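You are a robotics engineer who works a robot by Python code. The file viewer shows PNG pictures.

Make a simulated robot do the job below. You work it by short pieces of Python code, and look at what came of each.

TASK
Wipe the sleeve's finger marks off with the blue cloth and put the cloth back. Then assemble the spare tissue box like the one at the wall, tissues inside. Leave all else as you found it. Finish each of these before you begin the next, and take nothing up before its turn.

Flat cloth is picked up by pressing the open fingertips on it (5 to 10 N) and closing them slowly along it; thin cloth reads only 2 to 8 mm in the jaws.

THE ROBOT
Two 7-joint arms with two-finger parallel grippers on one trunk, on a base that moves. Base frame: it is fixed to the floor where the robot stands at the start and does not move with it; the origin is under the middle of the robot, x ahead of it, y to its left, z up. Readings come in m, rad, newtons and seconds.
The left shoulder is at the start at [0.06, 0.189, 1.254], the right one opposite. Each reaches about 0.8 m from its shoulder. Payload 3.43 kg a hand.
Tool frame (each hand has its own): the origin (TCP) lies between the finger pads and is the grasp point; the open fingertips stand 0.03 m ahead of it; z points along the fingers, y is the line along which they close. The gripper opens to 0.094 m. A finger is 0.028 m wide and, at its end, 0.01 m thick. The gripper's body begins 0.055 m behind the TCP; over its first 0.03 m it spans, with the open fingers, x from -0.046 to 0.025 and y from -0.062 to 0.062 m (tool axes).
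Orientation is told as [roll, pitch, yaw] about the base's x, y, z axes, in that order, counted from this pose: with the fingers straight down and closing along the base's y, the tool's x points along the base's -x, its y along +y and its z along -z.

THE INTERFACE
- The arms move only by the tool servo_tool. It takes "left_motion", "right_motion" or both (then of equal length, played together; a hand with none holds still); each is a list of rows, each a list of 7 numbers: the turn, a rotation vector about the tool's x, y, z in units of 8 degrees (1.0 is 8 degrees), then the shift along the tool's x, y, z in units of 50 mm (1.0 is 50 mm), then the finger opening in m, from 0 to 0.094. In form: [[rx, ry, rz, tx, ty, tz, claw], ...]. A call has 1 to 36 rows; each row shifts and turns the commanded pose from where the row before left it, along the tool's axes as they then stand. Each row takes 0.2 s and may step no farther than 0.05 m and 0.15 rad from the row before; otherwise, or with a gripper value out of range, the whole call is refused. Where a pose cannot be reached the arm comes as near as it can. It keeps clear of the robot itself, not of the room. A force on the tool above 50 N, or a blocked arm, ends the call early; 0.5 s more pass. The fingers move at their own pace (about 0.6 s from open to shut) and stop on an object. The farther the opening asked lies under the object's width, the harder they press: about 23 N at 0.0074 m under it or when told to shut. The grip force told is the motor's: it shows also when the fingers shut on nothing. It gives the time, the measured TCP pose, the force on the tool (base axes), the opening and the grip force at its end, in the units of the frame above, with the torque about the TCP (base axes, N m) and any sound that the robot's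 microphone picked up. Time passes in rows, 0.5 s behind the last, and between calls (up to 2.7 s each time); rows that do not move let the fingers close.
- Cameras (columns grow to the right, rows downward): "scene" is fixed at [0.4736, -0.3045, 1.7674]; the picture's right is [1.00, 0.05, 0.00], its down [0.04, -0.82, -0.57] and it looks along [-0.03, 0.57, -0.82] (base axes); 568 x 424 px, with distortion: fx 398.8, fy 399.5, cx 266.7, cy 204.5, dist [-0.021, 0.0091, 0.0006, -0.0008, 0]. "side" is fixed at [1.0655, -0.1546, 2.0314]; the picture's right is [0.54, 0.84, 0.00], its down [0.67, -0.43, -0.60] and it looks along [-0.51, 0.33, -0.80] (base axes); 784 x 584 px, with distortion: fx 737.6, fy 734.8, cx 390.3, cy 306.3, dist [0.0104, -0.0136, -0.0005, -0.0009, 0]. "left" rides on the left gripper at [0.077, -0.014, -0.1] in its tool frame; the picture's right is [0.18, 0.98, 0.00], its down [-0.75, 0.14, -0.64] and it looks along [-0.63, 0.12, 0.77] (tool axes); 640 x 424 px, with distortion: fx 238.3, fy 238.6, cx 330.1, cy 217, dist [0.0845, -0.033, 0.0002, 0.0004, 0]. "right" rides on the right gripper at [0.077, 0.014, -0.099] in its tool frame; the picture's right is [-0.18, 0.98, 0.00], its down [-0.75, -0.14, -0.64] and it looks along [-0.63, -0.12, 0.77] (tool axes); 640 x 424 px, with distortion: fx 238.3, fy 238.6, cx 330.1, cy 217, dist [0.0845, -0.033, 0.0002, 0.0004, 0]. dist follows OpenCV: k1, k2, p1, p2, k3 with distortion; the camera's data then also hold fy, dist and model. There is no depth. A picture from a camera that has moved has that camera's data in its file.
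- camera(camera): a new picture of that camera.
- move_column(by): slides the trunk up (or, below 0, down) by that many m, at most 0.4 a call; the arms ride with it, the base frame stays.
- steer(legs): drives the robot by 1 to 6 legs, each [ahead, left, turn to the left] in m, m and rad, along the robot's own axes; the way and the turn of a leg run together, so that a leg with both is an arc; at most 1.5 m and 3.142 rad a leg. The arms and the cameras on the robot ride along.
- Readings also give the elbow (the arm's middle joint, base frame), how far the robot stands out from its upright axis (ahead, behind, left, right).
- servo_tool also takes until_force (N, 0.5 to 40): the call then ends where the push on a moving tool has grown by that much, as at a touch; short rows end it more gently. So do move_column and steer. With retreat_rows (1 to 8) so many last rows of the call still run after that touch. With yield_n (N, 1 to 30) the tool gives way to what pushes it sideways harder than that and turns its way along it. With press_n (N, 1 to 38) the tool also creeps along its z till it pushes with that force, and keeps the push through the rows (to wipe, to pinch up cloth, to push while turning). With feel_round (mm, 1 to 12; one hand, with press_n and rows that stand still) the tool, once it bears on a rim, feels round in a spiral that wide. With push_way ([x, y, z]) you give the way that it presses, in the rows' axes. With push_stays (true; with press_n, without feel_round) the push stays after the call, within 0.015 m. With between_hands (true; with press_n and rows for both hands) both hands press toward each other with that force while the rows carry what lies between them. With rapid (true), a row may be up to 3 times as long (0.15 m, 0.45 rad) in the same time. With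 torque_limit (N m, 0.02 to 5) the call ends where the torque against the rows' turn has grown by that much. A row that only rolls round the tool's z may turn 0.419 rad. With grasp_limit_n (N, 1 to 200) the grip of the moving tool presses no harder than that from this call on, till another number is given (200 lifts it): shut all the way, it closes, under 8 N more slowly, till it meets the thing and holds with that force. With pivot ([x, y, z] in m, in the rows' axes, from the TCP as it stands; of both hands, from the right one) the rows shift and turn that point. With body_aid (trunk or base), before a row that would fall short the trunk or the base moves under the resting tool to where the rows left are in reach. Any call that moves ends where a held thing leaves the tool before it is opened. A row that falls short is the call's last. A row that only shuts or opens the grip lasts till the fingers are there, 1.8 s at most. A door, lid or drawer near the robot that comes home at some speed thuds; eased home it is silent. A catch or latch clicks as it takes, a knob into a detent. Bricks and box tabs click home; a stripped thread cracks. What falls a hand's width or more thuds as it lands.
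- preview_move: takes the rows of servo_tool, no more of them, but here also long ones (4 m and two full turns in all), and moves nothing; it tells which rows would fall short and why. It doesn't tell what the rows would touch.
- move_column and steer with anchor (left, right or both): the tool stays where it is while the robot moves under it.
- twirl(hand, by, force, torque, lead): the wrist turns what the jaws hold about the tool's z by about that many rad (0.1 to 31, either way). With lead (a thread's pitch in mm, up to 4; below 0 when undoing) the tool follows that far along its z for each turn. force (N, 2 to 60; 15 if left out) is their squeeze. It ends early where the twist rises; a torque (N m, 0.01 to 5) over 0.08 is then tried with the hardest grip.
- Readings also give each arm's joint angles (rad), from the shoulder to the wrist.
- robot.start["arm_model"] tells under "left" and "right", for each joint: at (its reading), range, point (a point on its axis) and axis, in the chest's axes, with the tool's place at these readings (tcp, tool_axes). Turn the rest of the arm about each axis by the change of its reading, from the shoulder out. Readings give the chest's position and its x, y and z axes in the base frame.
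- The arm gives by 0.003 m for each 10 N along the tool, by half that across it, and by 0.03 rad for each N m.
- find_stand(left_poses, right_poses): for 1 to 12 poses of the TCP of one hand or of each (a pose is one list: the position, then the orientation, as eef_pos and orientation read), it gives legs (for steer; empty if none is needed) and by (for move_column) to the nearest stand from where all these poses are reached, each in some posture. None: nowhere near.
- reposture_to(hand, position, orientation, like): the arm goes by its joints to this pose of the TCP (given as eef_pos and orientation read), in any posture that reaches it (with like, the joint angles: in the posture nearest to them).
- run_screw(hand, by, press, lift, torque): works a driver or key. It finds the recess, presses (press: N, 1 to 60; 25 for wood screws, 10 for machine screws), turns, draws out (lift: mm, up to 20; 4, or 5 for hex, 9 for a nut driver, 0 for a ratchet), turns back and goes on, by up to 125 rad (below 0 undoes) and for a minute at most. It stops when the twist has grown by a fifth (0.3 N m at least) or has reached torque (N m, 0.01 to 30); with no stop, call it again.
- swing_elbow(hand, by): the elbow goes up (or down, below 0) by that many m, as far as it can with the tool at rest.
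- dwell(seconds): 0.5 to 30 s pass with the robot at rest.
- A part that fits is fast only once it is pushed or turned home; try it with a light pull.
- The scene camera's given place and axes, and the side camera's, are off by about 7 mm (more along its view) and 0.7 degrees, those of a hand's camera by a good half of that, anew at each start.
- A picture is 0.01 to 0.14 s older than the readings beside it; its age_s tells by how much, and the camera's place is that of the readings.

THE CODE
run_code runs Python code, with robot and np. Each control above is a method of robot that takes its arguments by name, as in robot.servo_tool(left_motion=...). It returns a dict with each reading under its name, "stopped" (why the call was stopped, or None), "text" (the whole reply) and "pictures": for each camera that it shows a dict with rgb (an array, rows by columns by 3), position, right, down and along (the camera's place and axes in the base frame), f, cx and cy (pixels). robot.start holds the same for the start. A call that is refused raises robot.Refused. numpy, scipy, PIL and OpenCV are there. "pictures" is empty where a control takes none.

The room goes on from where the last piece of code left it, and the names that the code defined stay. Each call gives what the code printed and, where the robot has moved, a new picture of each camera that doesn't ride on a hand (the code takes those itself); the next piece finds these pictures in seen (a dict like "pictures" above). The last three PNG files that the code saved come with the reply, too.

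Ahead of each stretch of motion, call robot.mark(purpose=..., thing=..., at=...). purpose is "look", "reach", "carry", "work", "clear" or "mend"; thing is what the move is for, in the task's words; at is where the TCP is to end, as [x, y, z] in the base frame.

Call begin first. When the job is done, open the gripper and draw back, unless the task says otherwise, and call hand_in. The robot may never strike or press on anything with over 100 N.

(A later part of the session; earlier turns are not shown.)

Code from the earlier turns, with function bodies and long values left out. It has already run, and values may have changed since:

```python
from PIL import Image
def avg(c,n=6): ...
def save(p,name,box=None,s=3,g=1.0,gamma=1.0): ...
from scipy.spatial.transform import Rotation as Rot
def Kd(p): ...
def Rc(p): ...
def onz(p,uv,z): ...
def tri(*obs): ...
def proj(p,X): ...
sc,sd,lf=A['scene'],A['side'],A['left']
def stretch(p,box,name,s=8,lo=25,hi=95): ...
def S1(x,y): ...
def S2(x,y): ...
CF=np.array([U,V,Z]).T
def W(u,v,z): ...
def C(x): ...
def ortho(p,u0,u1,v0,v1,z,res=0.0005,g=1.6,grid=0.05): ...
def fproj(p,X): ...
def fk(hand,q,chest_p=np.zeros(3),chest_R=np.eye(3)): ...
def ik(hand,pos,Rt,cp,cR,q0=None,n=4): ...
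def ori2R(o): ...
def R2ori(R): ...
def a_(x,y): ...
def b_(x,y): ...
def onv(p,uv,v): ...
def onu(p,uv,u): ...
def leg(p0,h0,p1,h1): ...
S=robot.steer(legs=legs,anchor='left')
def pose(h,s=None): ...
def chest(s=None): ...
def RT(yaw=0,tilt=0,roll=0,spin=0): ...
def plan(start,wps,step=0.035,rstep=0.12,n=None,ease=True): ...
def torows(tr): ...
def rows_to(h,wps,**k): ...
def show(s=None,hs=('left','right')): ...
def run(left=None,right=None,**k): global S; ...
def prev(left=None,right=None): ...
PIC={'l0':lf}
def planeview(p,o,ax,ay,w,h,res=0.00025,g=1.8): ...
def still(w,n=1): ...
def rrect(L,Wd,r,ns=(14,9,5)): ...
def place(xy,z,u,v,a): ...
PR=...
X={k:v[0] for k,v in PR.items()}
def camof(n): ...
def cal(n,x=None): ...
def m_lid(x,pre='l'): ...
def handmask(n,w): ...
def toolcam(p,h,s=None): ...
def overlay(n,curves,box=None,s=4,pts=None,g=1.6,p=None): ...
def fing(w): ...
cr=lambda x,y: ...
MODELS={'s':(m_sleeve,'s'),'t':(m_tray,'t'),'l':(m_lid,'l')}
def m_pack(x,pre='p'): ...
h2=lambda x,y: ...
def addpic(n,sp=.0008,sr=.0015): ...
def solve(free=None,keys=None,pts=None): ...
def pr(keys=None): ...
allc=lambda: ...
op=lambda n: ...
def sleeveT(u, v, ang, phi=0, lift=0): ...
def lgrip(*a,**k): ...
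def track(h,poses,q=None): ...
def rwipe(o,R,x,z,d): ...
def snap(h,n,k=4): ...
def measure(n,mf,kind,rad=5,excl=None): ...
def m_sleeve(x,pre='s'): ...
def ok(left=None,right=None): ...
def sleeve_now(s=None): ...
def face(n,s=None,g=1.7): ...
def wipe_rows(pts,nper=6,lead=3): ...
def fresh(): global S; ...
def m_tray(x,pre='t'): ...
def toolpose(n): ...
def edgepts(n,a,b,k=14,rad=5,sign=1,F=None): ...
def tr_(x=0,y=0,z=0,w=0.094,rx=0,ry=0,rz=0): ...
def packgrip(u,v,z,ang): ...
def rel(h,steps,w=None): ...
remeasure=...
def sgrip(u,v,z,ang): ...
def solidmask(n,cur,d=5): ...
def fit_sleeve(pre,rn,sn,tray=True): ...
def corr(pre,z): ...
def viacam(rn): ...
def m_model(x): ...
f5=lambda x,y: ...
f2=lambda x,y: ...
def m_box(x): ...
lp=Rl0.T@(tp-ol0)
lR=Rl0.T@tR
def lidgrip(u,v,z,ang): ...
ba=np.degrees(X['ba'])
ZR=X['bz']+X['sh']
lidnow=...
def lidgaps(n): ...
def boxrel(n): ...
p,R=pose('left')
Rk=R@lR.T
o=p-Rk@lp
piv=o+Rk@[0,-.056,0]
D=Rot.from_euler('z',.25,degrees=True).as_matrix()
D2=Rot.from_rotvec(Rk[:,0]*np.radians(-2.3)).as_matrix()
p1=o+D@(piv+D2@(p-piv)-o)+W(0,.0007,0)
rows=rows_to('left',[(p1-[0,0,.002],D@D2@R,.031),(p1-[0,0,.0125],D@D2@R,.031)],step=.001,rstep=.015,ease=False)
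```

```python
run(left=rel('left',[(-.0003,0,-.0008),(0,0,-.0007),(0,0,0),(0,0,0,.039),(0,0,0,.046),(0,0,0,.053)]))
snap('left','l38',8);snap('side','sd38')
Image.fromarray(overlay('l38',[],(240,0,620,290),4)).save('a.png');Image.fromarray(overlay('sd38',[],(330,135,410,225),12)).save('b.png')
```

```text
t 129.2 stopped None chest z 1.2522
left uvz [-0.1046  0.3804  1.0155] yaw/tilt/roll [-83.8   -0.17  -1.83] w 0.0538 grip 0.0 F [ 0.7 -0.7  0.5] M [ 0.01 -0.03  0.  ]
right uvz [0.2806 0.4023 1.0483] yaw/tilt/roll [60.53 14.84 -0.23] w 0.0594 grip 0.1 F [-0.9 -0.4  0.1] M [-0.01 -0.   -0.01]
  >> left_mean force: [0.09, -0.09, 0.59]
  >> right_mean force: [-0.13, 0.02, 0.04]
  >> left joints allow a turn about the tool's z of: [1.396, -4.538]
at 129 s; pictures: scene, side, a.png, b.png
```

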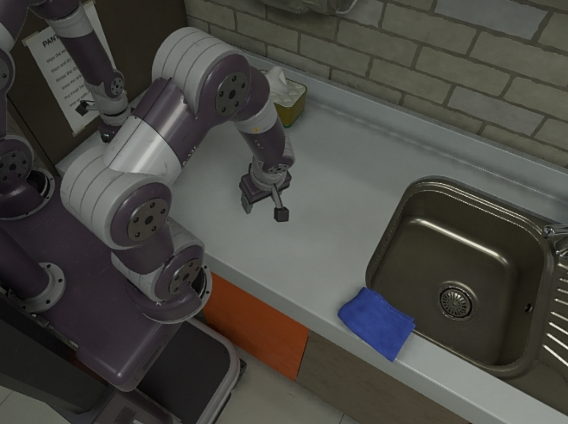

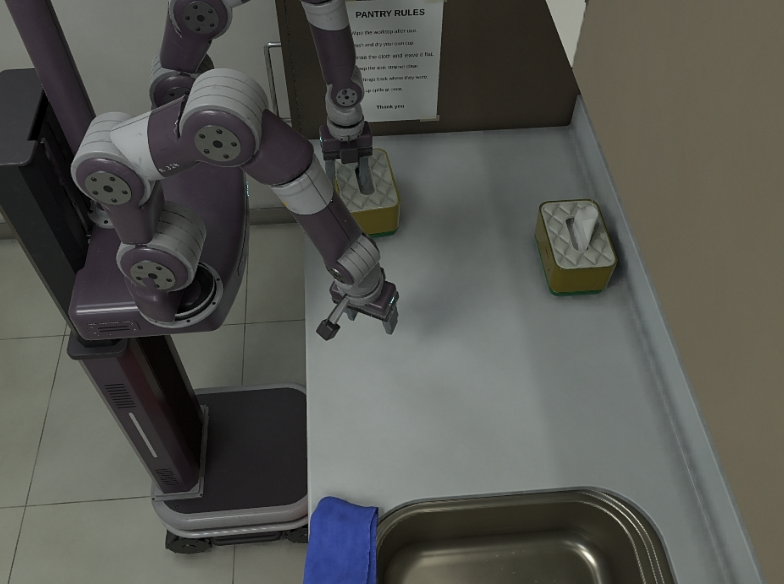

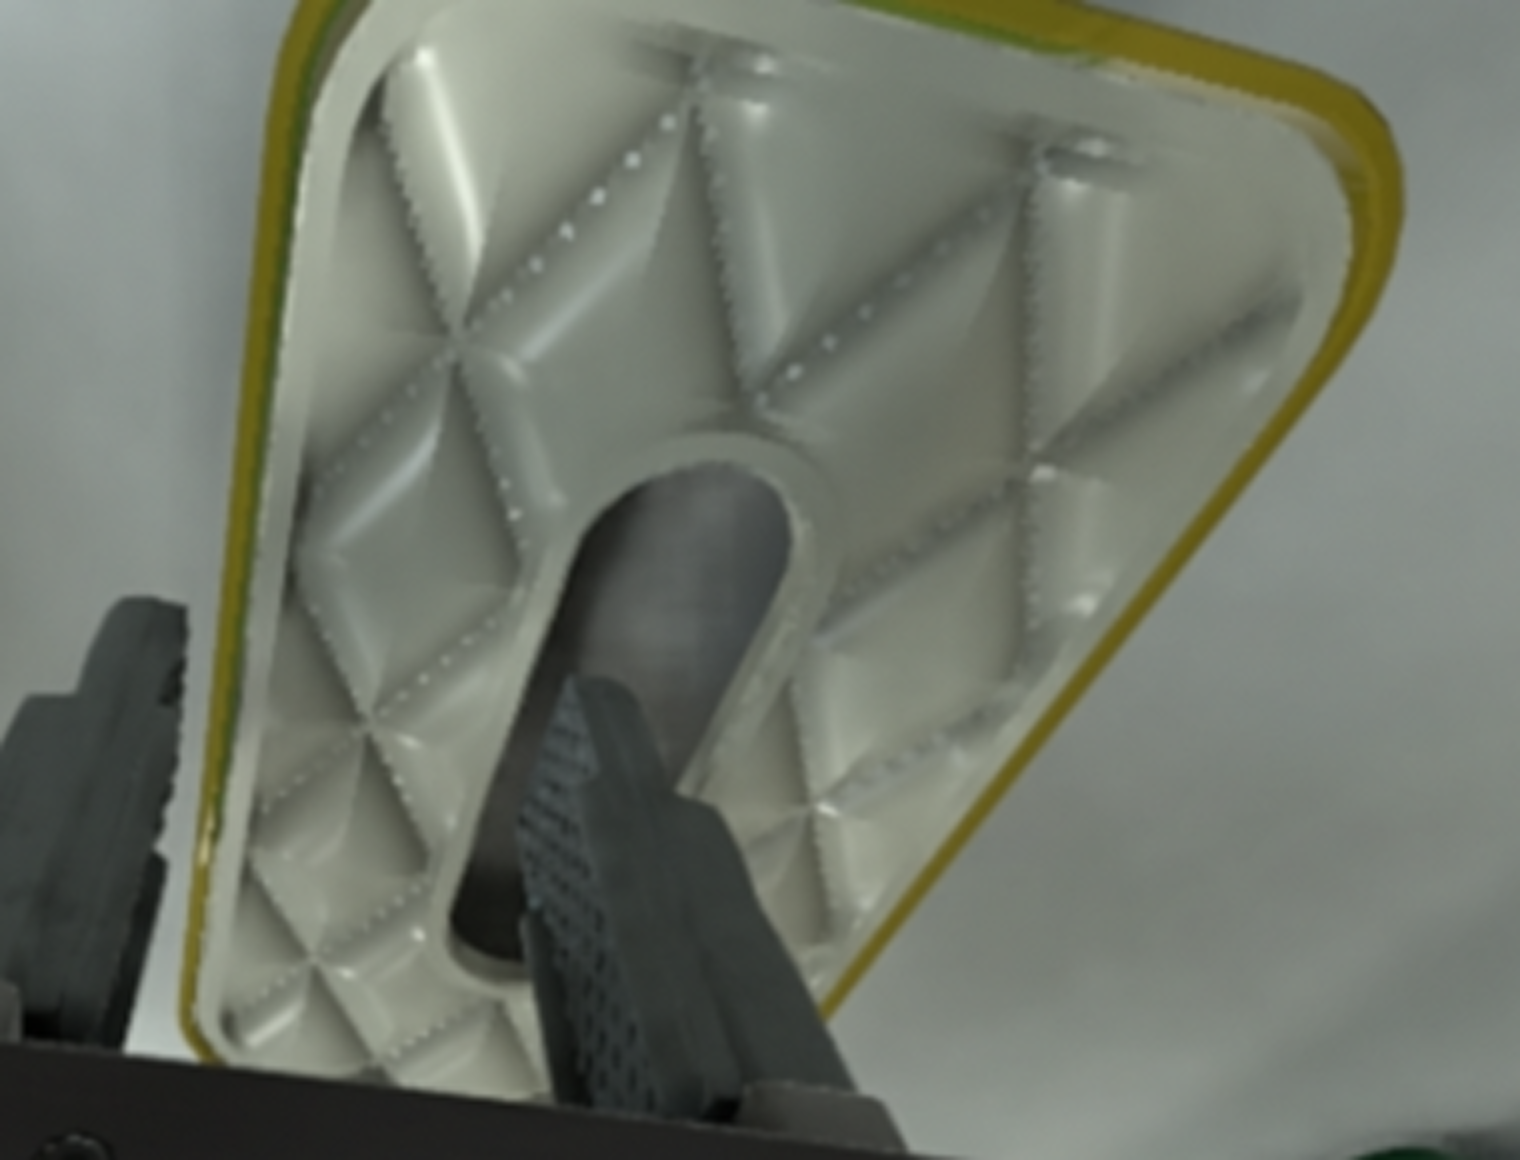

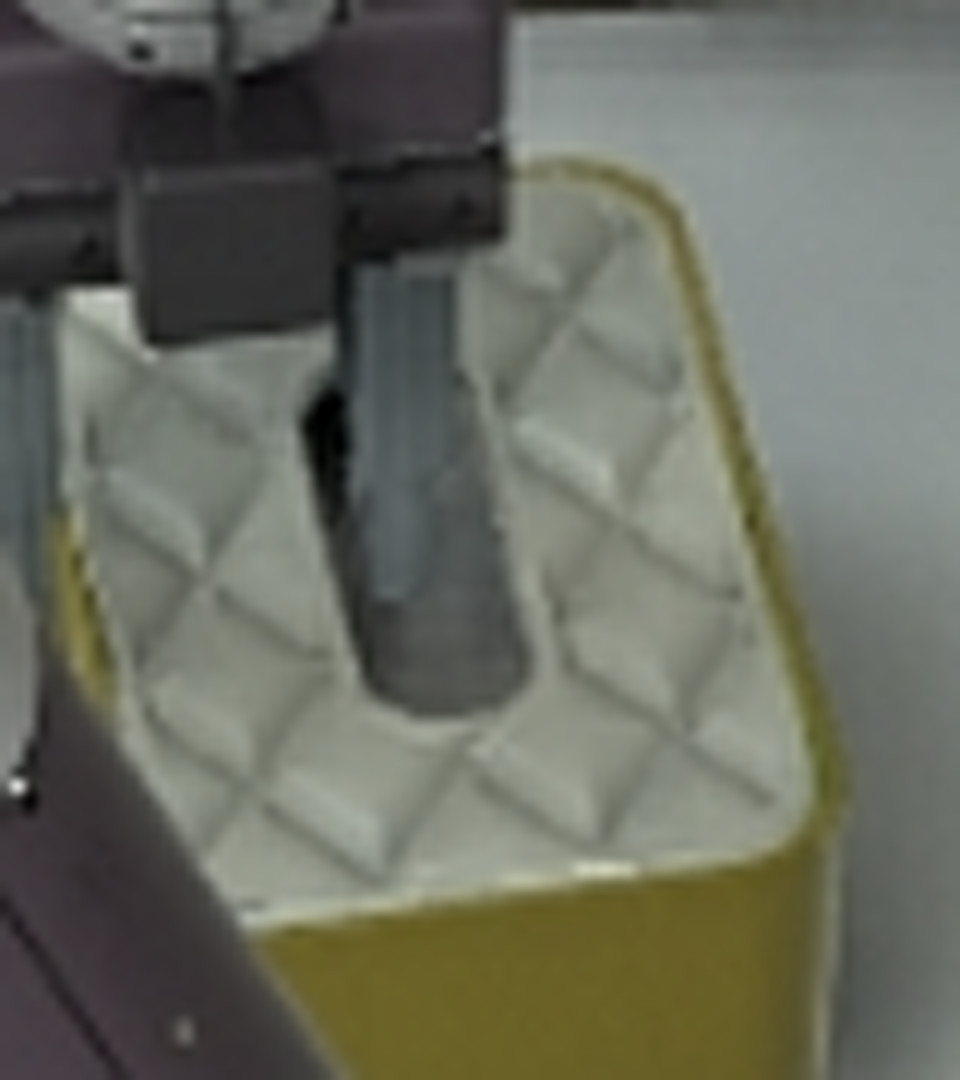

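```python
p,R=pose('left');ey=CF@np.array([-np.sin(X['ba']),np.cos(X['ba']),0]);Rf=RT(ba-90)
pc=p+ey*.0355
robot.mark(purpose='work',thing='lid of the spare tissue box',at=list(pc))
run(left=rows_to('left',[(p+[0,0,.008],R,.053),(p+ey*.02+[0,0,.012],Rf,.053),(pc+[0,0,.009],Rf,.053),(pc+[0,0,.002],Rf,.053)],step=.012))
run(left=still(.053,9),press_n=12)
snap('left','l39',8);snap('side','sd39')
Image.fromarray(overlay('l39',[],(140,0,520,290),4)).save('a.png');Image.fromarray(overlay('sd39',[],(330,135,410,245),10)).save('b.png')
```

```text
t 130.7 stopped None chest z 1.2523
left uvz [-0.1085  0.4174  1.0187] yaw/tilt/roll [-83.86   0.11  -0.06] w 0.0538 grip 0.0 F [-0.8  0.6  4.1] M [0.12 0.09 0.03]
right uvz [0.2806 0.4019 1.0485] yaw/tilt/roll [60.53 14.84 -0.23] w 0.0594 grip 0.1 F [ 0.5 -1.2  0.1] M [-0.03 -0.04 -0.03]
  >> left joints allow a turn about the tool's z of: [1.396, -4.538]
t 132.7 stopped None chest z 1.2529
left uvz [-0.1084  0.4166  1.0166] yaw/tilt/roll [-83.86  -0.     0.06] w 0.0534 grip 0.0 F [-2.3 -0.8 14.6] M [-0.05  0.07  0.  ]
right uvz [0.2803 0.4018 1.0497] yaw/tilt/roll [60.53 14.84 -0.23] w 0.0594 grip 0.0 F [-0.7 -0.4  0.3] M [ 0.02 -0.01  0.04]
  >> left_mean force: [-0.98, -0.43, 10.41]
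  >> right_mean force: [0.09, 0.05, -0.21]
  >> left joints allow a turn about the tool's z of: [1.396, -4.538]
  >> heard: snap
at 133 s; pictures: scene, side, a.png, b.png
```

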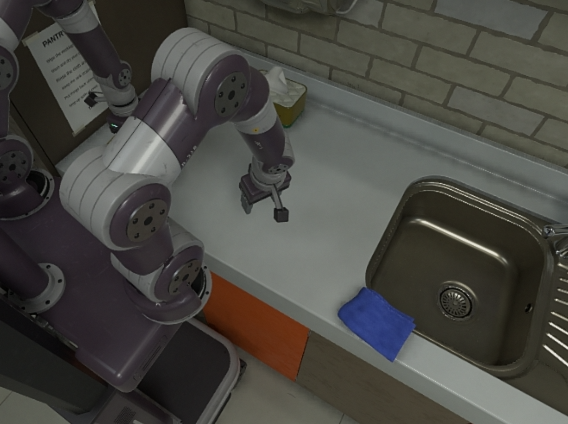

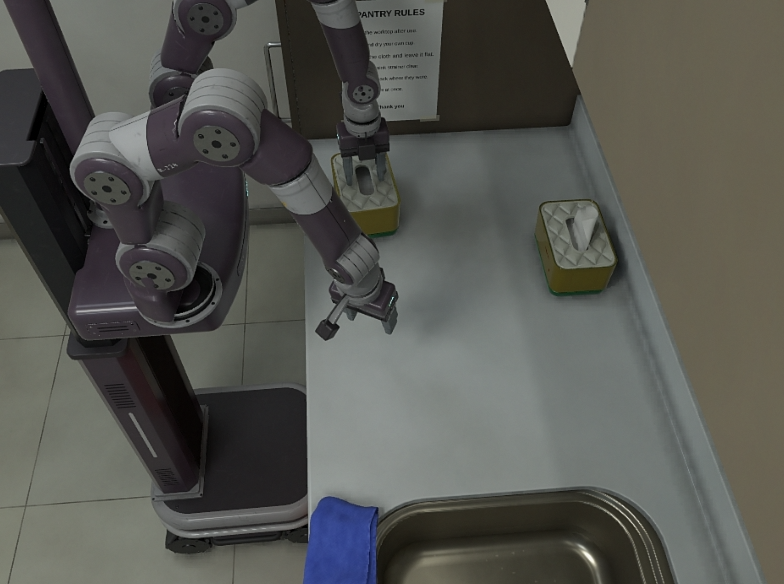

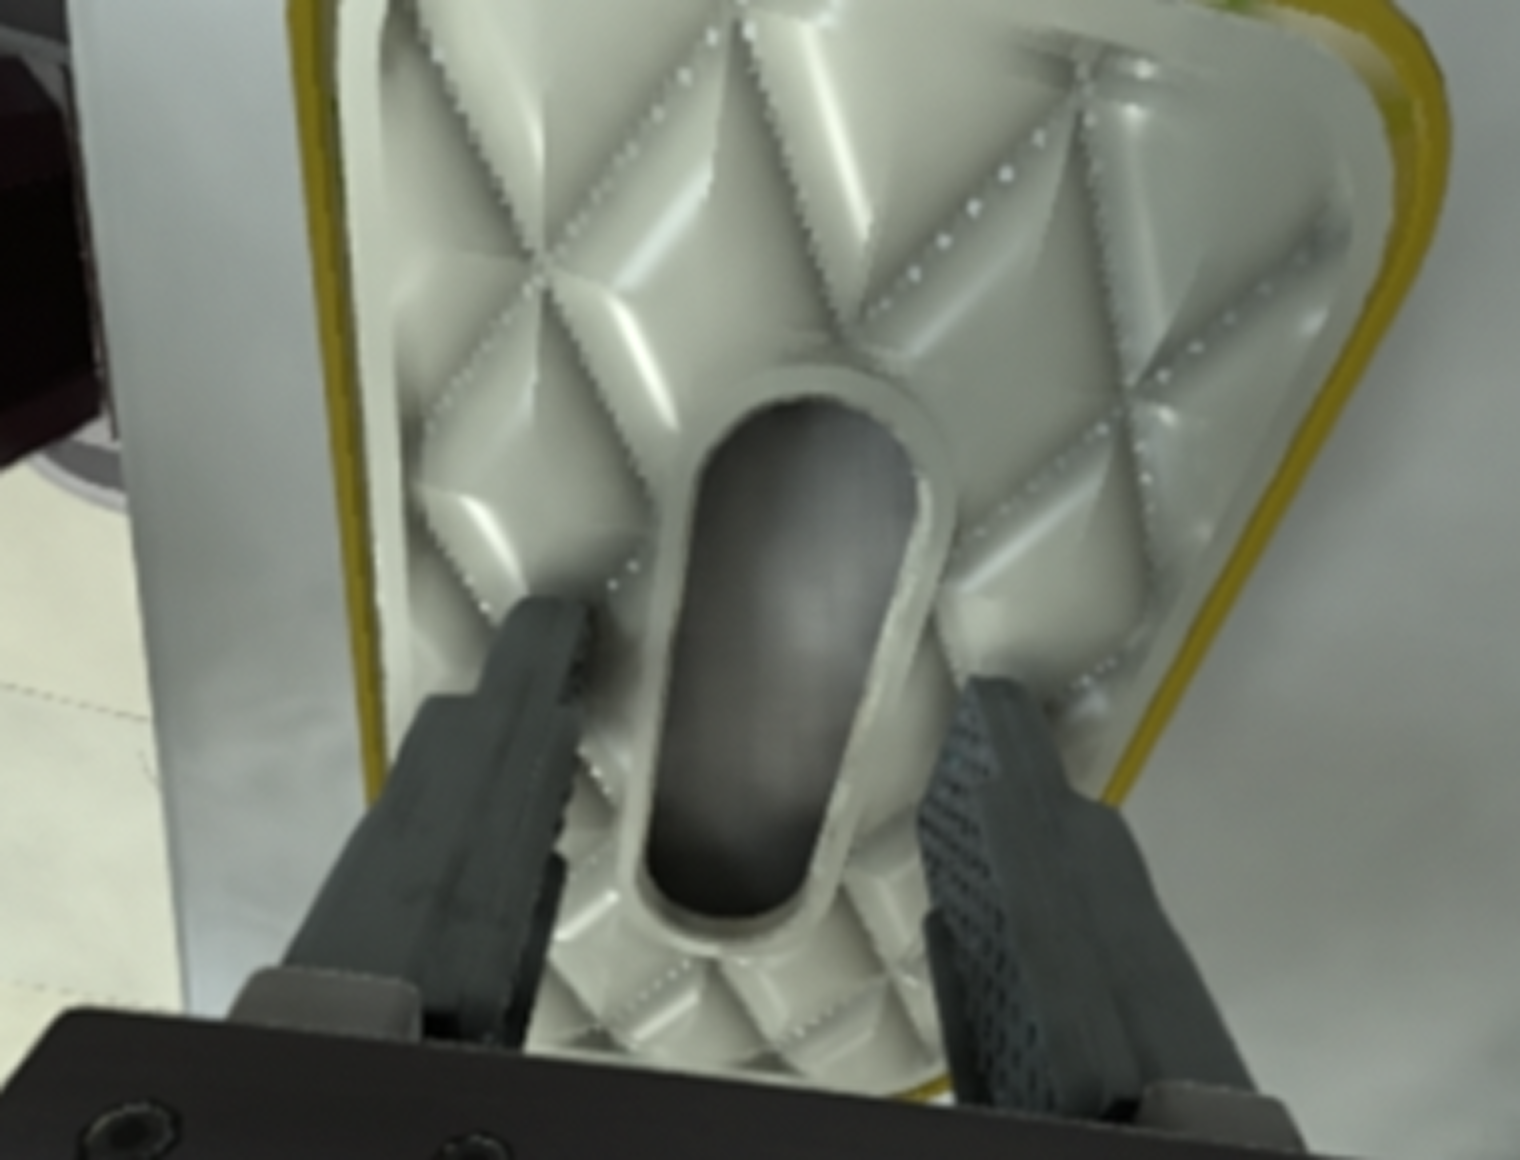

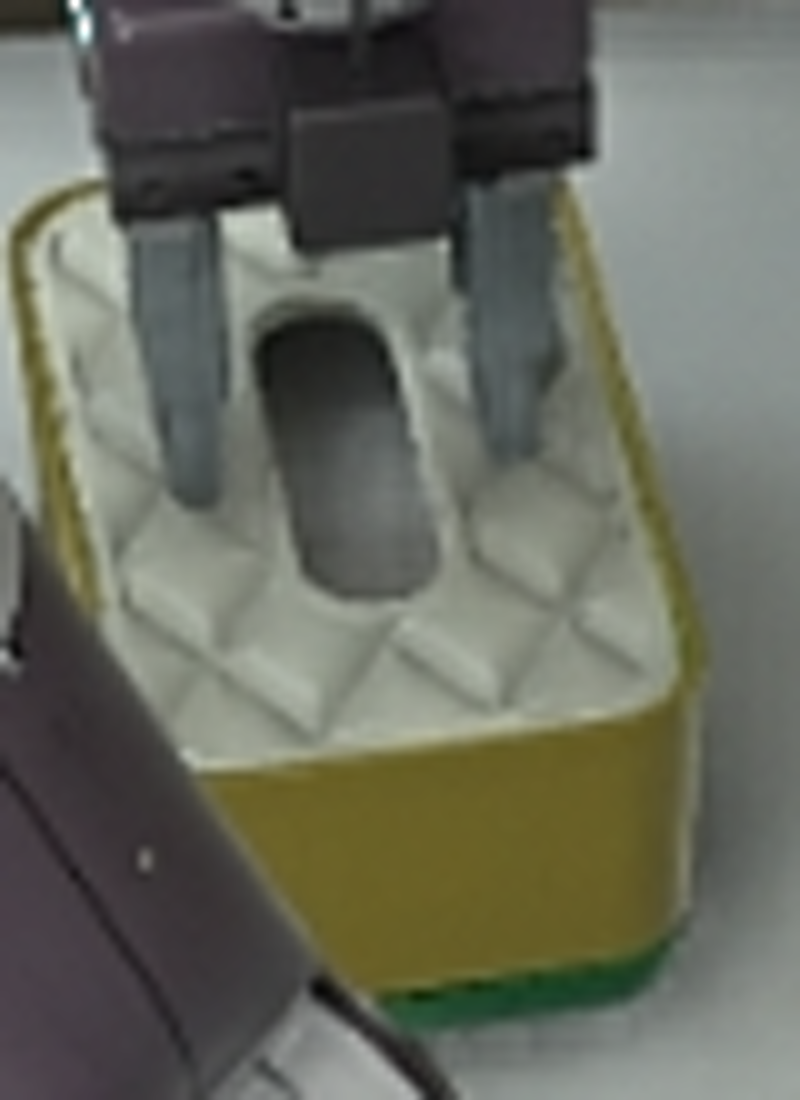

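```python
run(left=rel('left',[(0,0,.005,.053),(0,0,.005,.053),(0,-.0005,.002,.045),(0,-.0005,0,.02),(0,0,0,.002)]))
snap('left','l40',4);Image.fromarray(overlay('l40',[],(140,0,520,290),4)).save('a.png')
```

```text
t 134.7 stopped None chest z 1.2525
left uvz [-0.1084  0.4159  1.0253] yaw/tilt/roll [-83.92  -0.06  -0.29] w 0.0026 grip 0.1 F [-0.1  0.5  1. ] M [ 0.03  0.03 -0.03]
right uvz [0.2806 0.4013 1.0495] yaw/tilt/roll [60.53 14.84 -0.23] w 0.0594 grip 0.1 F [-0.2  0.4 -0.7] M [ 0.01 -0.   -0.01]
  >> left joints allow a turn about the tool's z of: [1.396, -4.538]
at 135 s; pictures: scene, side, a.png
```

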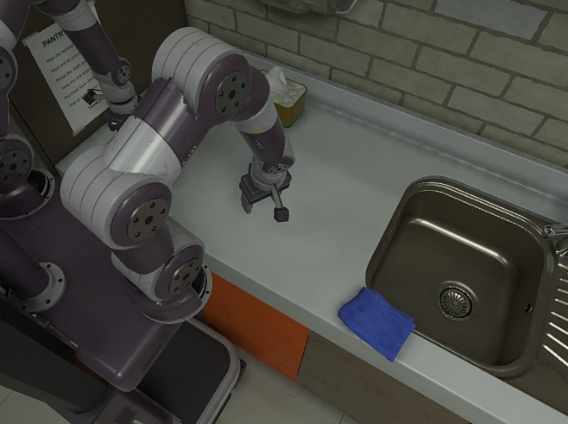

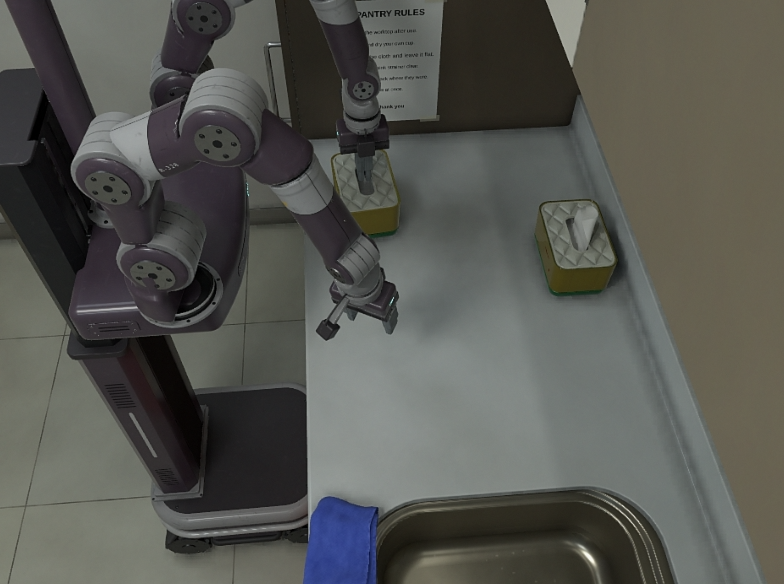

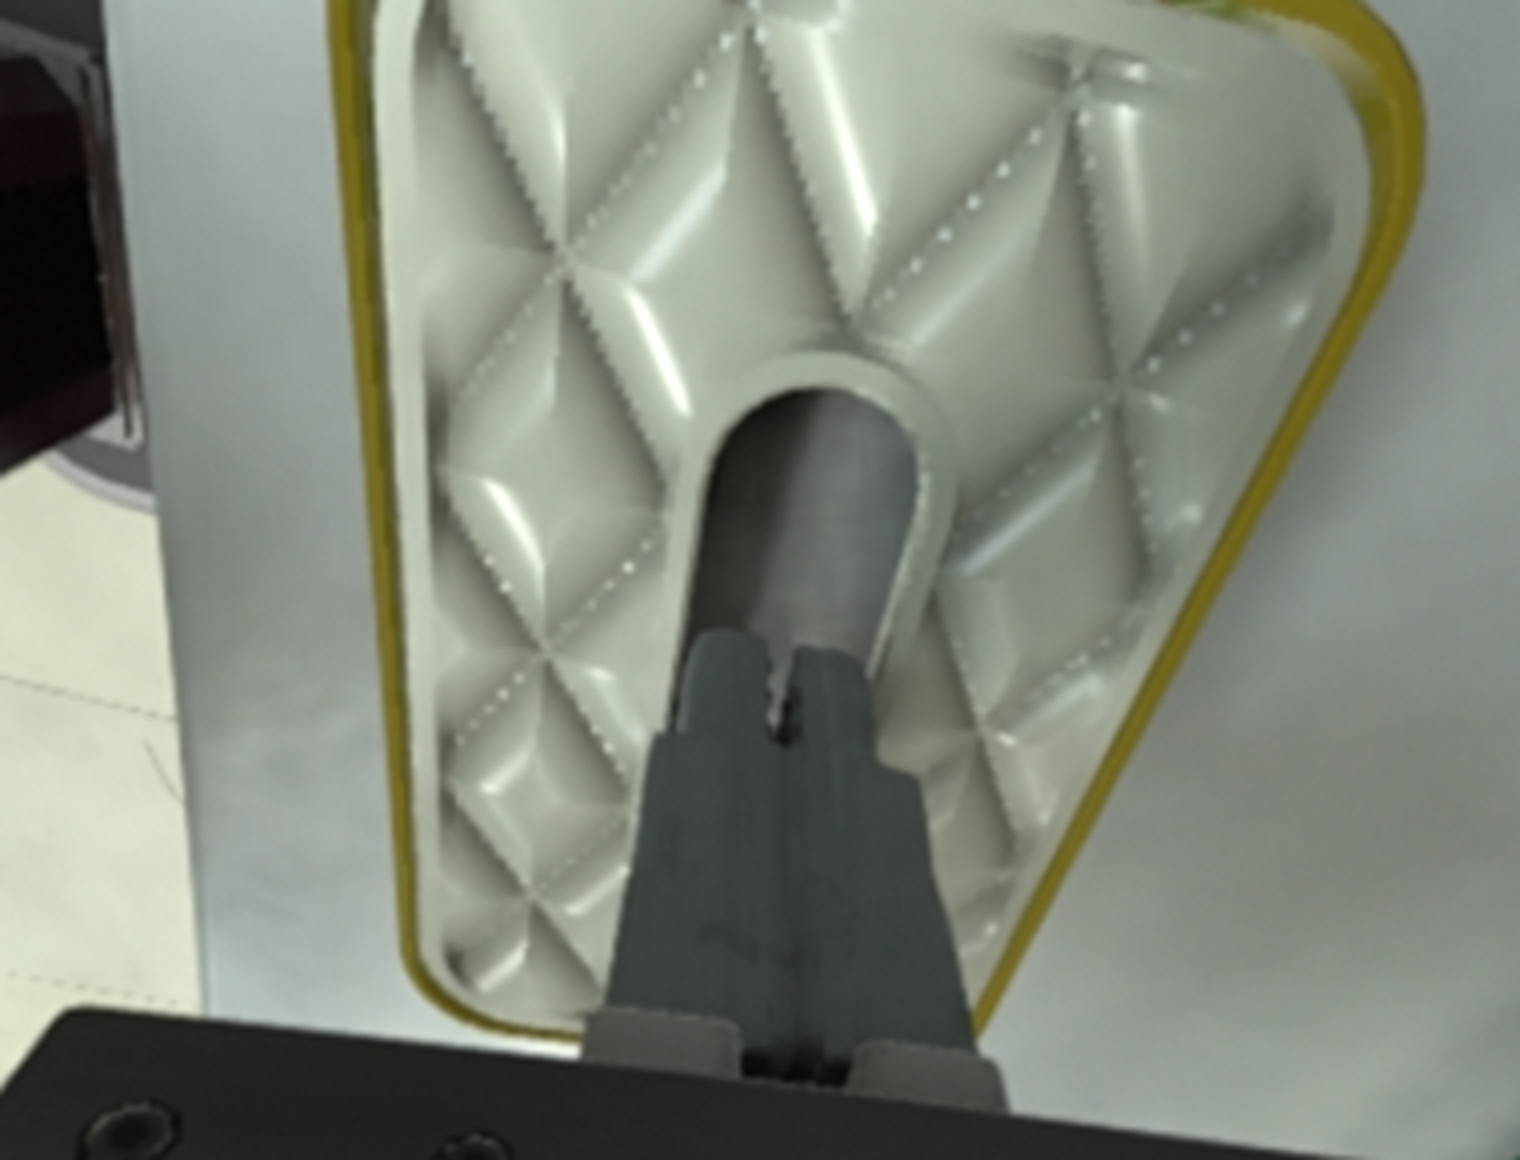

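```python
run(left=rel('left',[(0,0,-.004)]*4+[(0,0,-.003)]),until_force=5)
if not S['stopped']:
    run(left=still(.0135,2))
    snap('left','l41');snap('side','sd41')
    run(left=rel('left',[(0,0,.0012)]*3)+still(.0135,3))
snap('left','l42');snap('side','sd42')
if 'l41' in PIC:
    Image.fromarray(np.hstack([overlay(n,[],(190,0,540,290),2.5) for n in('l41','l42')])).save('a.png');Image.fromarray(np.hstack([overlay(n,[],(325,135,410,245),8) for n in('sd41','sd42')])).save('b.png')
```

```text
t 136.2 stopped None chest z 1.2525
left uvz [-0.1094  0.4142  1.0066] yaw/tilt/roll [-83.92  -0.06  -0.29] w 0.0026 grip 0.0 F [-0.6 -0.1  0.1] M [-0.03 -0.03  0.02]
right uvz [0.2806 0.4016 1.0494] yaw/tilt/roll [60.53 14.84 -0.23] w 0.0594 grip 0.0 F [ 0.1  0.2 -0.8] M [-0.02 -0.    0.02]
  >> left joints allow a turn about the tool's z of: [1.396, -4.538]
t 137.0 stopped None chest z 1.2525
left uvz [-0.1091  0.4141  1.0064] yaw/tilt/roll [-83.8    0.11  -0.34] w 0.0102 grip 0.1 F [-0.6 -0.8  1.4] M [ 0.04  0.01 -0.01]
right uvz [0.2805 0.4015 1.0493] yaw/tilt/roll [60.53 14.84 -0.23] w 0.0594 grip 0.0 F [-0.1 -0.3 -0.4] M [-0.03 -0.01 -0.03]
  >> left_mean force: [-0.42, 0.13, 1.0]
  >> right_mean force: [-0.08, 0.39, 0.04]
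  >> left joints allow a turn about the tool's z of: [1.396, -4.538]
t 138.3 stopped None chest z 1.2525
left uvz [-0.1097  0.4149  1.0077] yaw/tilt/roll [-83.8    0.11  -0.34] w 0.0102 grip 0.0 F [ 1.  -0.2 -3.4] M [0.03 0.01 0.01]
right uvz [0.2805 0.4017 1.0494] yaw/tilt/roll [60.53 14.84 -0.23] w 0.0594 grip 0.1 F [1.4 0.3 0. ] M [ 0.03 -0.02 -0.01]
  >> left_mean force: [0.14, 0.04, -3.03]
  >> right_mean force: [0.28, -0.18, -0.06]
  >> left joints allow a turn about the tool's z of: [1.396, -4.538]
at 138 s; pictures: scene, side, a.png, b.png
```

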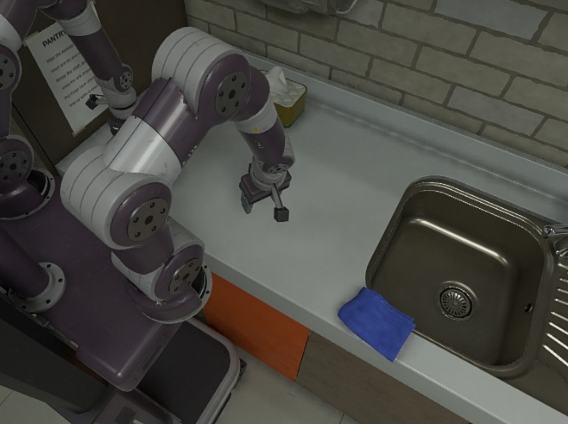

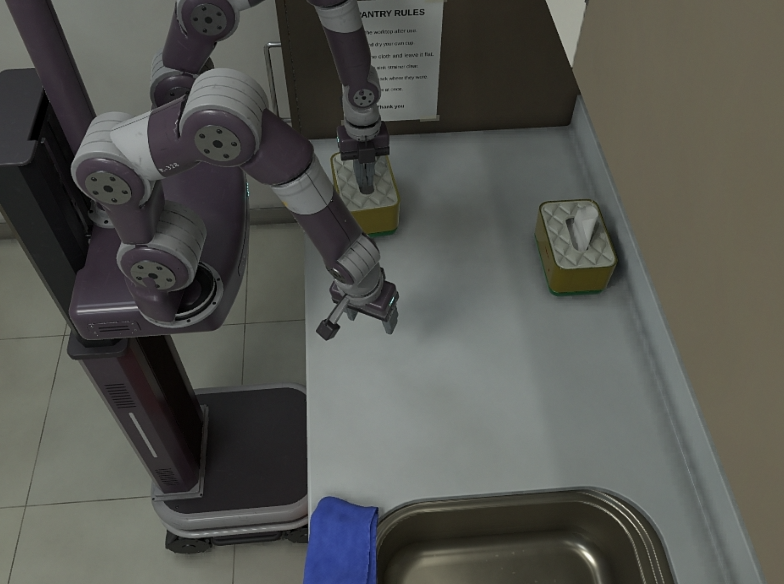

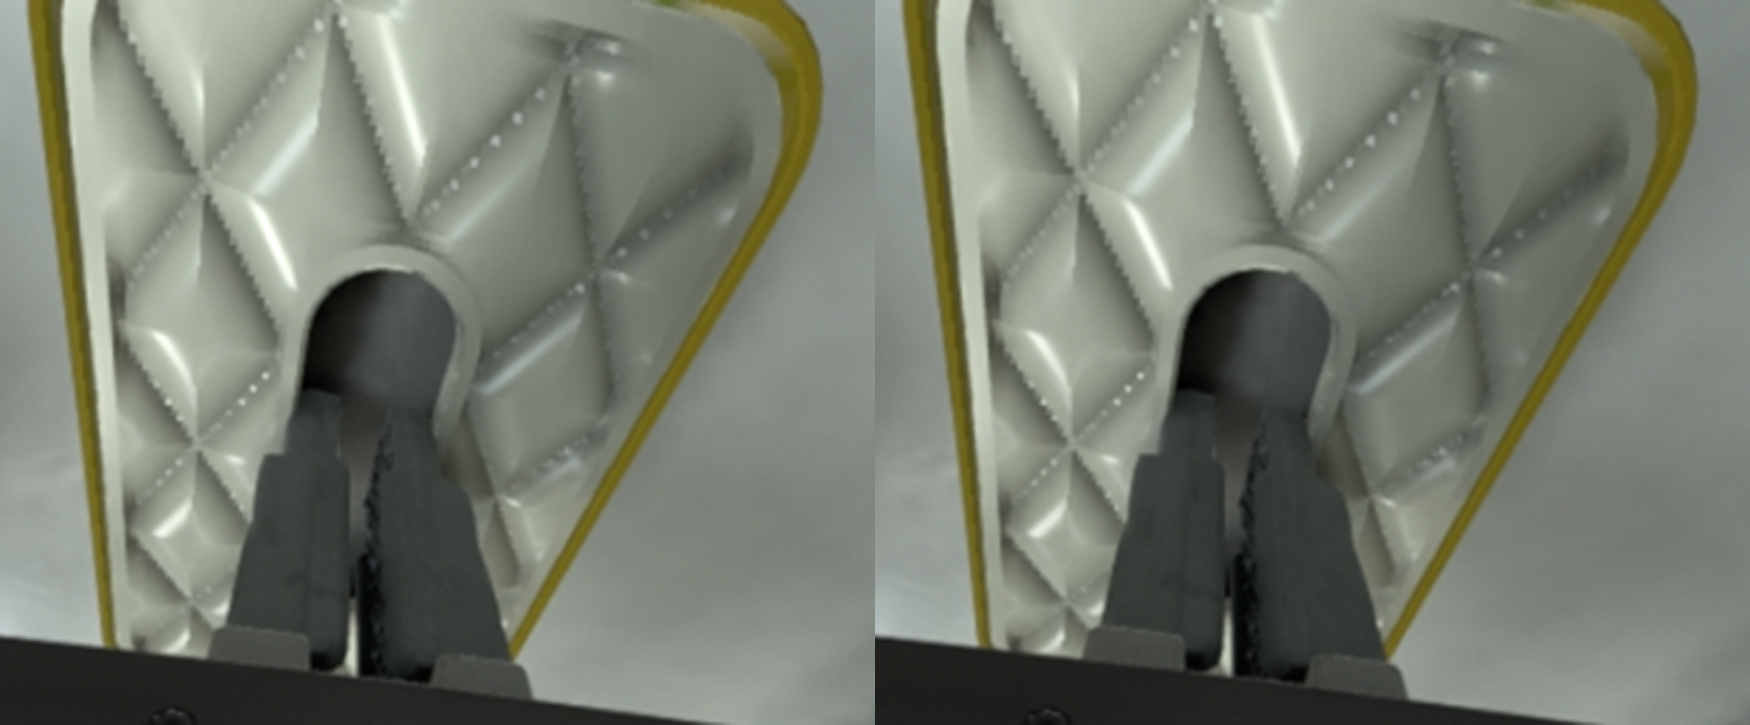

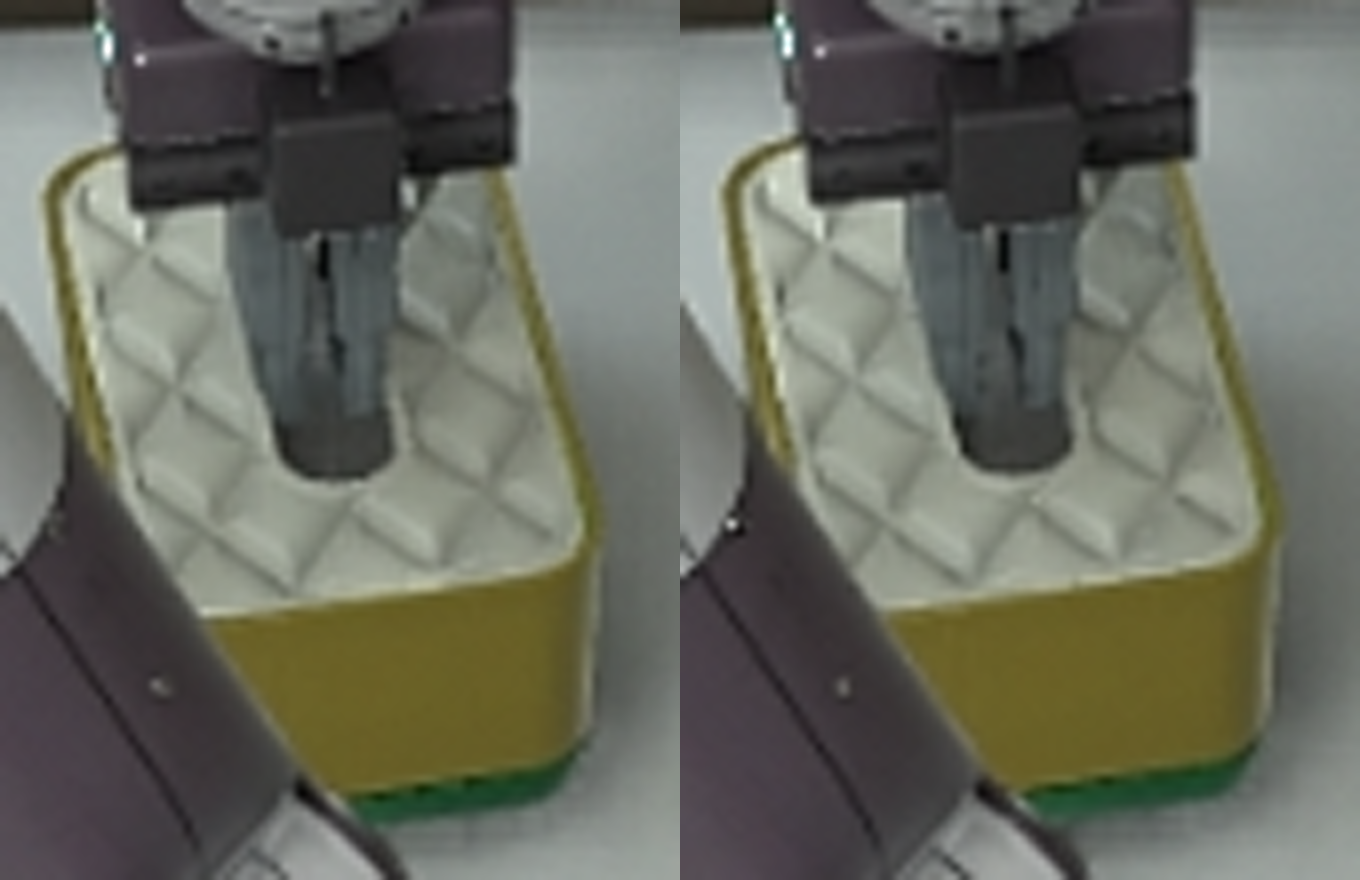

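```python
robot.mark(purpose='clear',thing='spare tissue box',at=list(W(-.15,.41,1.15)))
run(left=rel('left',[(0,0,-.0016),(0,0,-.0016),(0,0,0),(0,0,0,.002)]))
if S['left_width']<.005:
    p,R=pose('left')
    rl=rows_to('left',[(p+[0,0,.012],R,.002),(p+[0,0,.05],R,.002),(W(-.15,.41,1.15),R,.094)],step=.02)
    rr=still(.06,len(rl)-3)+still(.094,3)
    if ok(rl,rr): run(rl+still(.094),rr+still(.094))
snap('left','l43');snap('side','sd43');snap('scene','sc43')
save(PIC['l43'],'a.png',None,2,1.5);save(PIC['sd43'],'b.png',(310,120,640,310),4,1.6)
print('wall box change',np.abs(PIC['sd43']['rgb']-sd['rgb'])[195:300,530:620].mean())
for n in('sd0','sd43'):
    for rad in[3,2]:
        ks=[(n,'m'),(n,'mt')];remeasure(ks,rad);solve(['mu','mv','ma'],ks,[])
    print(n,[round(float(X[k]),4) for k in('mu','mv','ma')])
Image.fromarray(np.hstack([ortho(cal(n),0.48,0.76,0.22,0.44,0.912,0.0004,1.4,0.02) for n in('sc0','sc43')])).save('c.png')
```

```text
t 139.8 stopped None chest z 1.2525
left uvz [-0.1092  0.4157  1.0049] yaw/tilt/roll [-83.8    0.29  -0.11] w 0.0019 grip 0.2 F [ 0.8 -0.5  1.2] M [ 0.   -0.02 -0.03]
right uvz [0.2806 0.4015 1.0493] yaw/tilt/roll [60.53 14.84 -0.23] w 0.0594 grip 0.0 F [-0.6 -0.1 -0.6] M [0.02 0.02 0.  ]
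  >> left_mean force: [-0.19, 0.18, 0.08]
  >> right_mean force: [-0.07, -0.06, -0.3]
  >> left joints allow a turn about the tool's z of: [1.396, -4.538]
every row is in reach
t 142.3 stopped None chest z 1.2525
left uvz [-0.1496  0.4091  1.1514] yaw/tilt/roll [-83.34   0.11   0.  ] w 0.0938 grip 0.2 F [ 0.4 -0.5 -0.1] M [-0.01 -0.03  0.02]
right uvz [0.2801 0.4013 1.0495] yaw/tilt/roll [60.53 14.84 -0.11] w 0.094 grip 0.0 F [ 0.3 -0.1  0.1] M [ 0.02 -0.04  0.04]
  >> left joints allow a turn about the tool's z of: [1.222, -4.538]
  >> right joints allow a turn about the tool's z of: [5.411, -1.222]
wall box change 3.94293062904174
sd0 [0.077, 0.8113, -0.0055]
sd43 [0.0771, 0.8113, -0.0044]
at 142 s; pictures: scene, side, a.png, b.png, c.png
```

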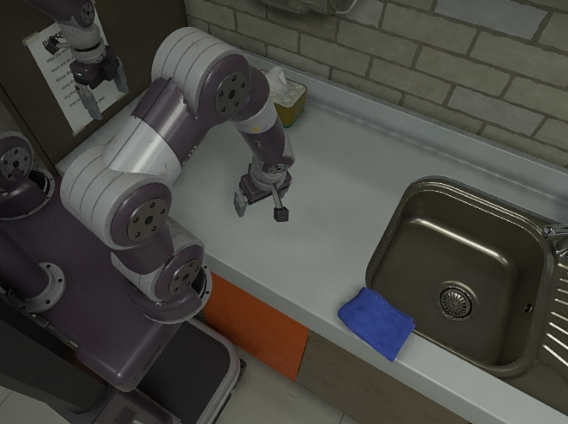

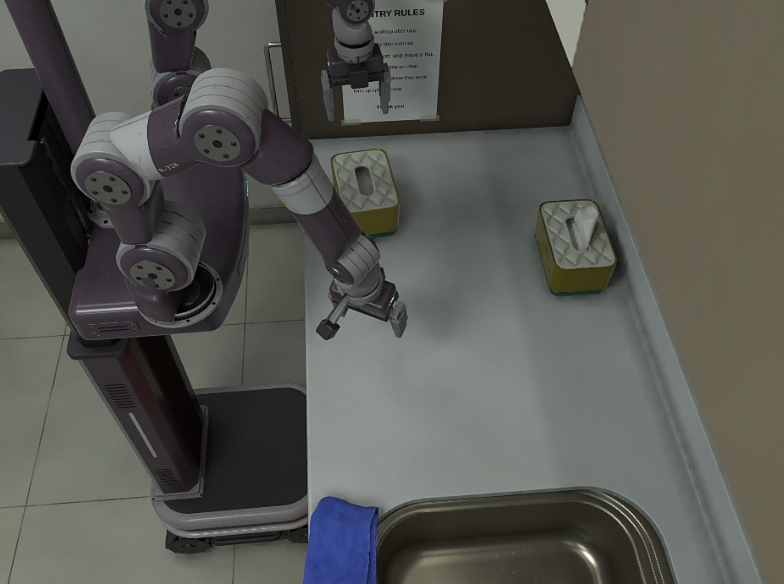

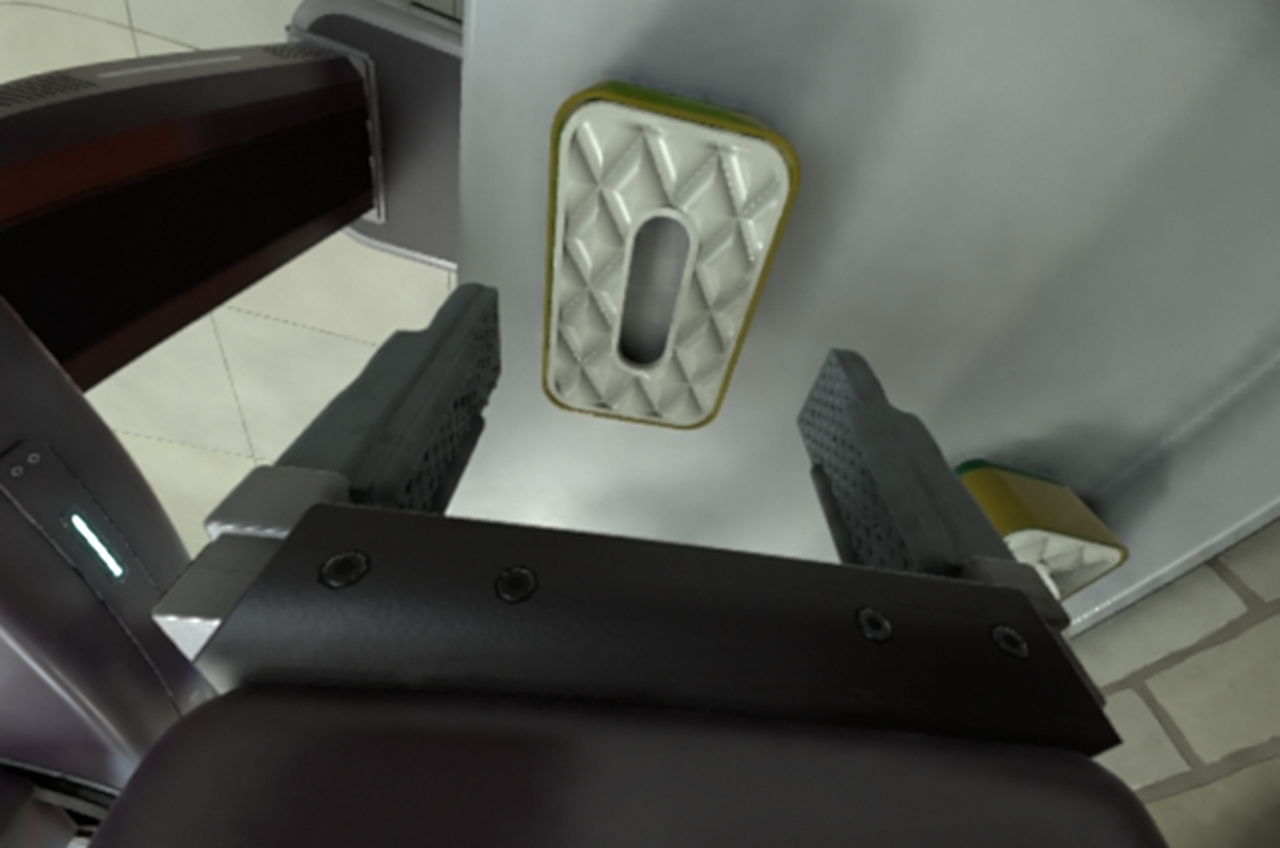

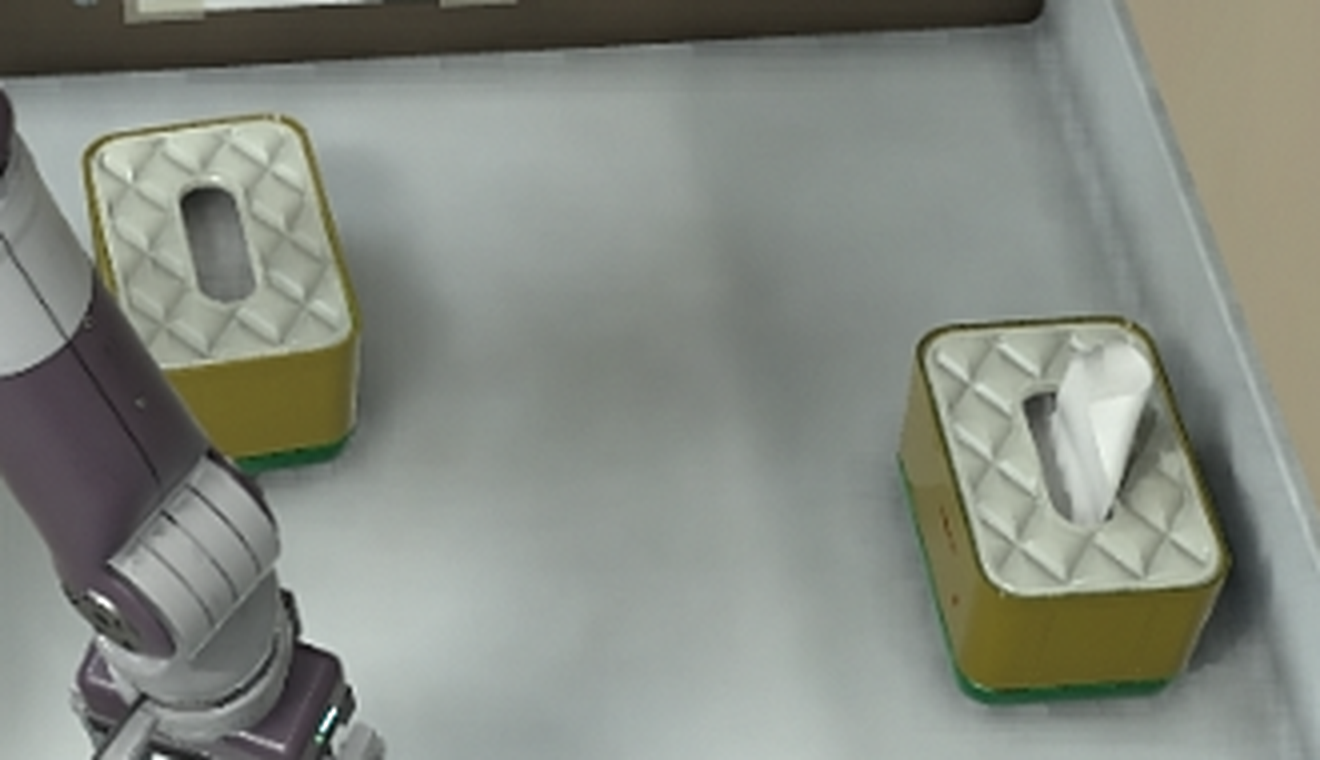

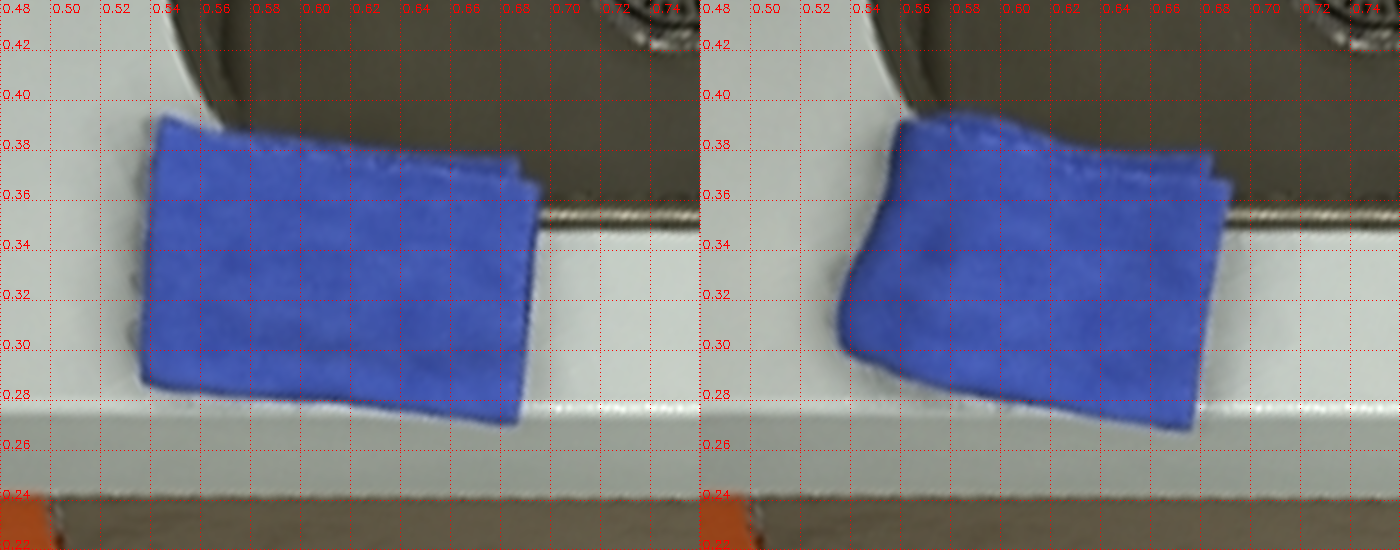

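Request:
hand_in()

```text
Handed in.
```

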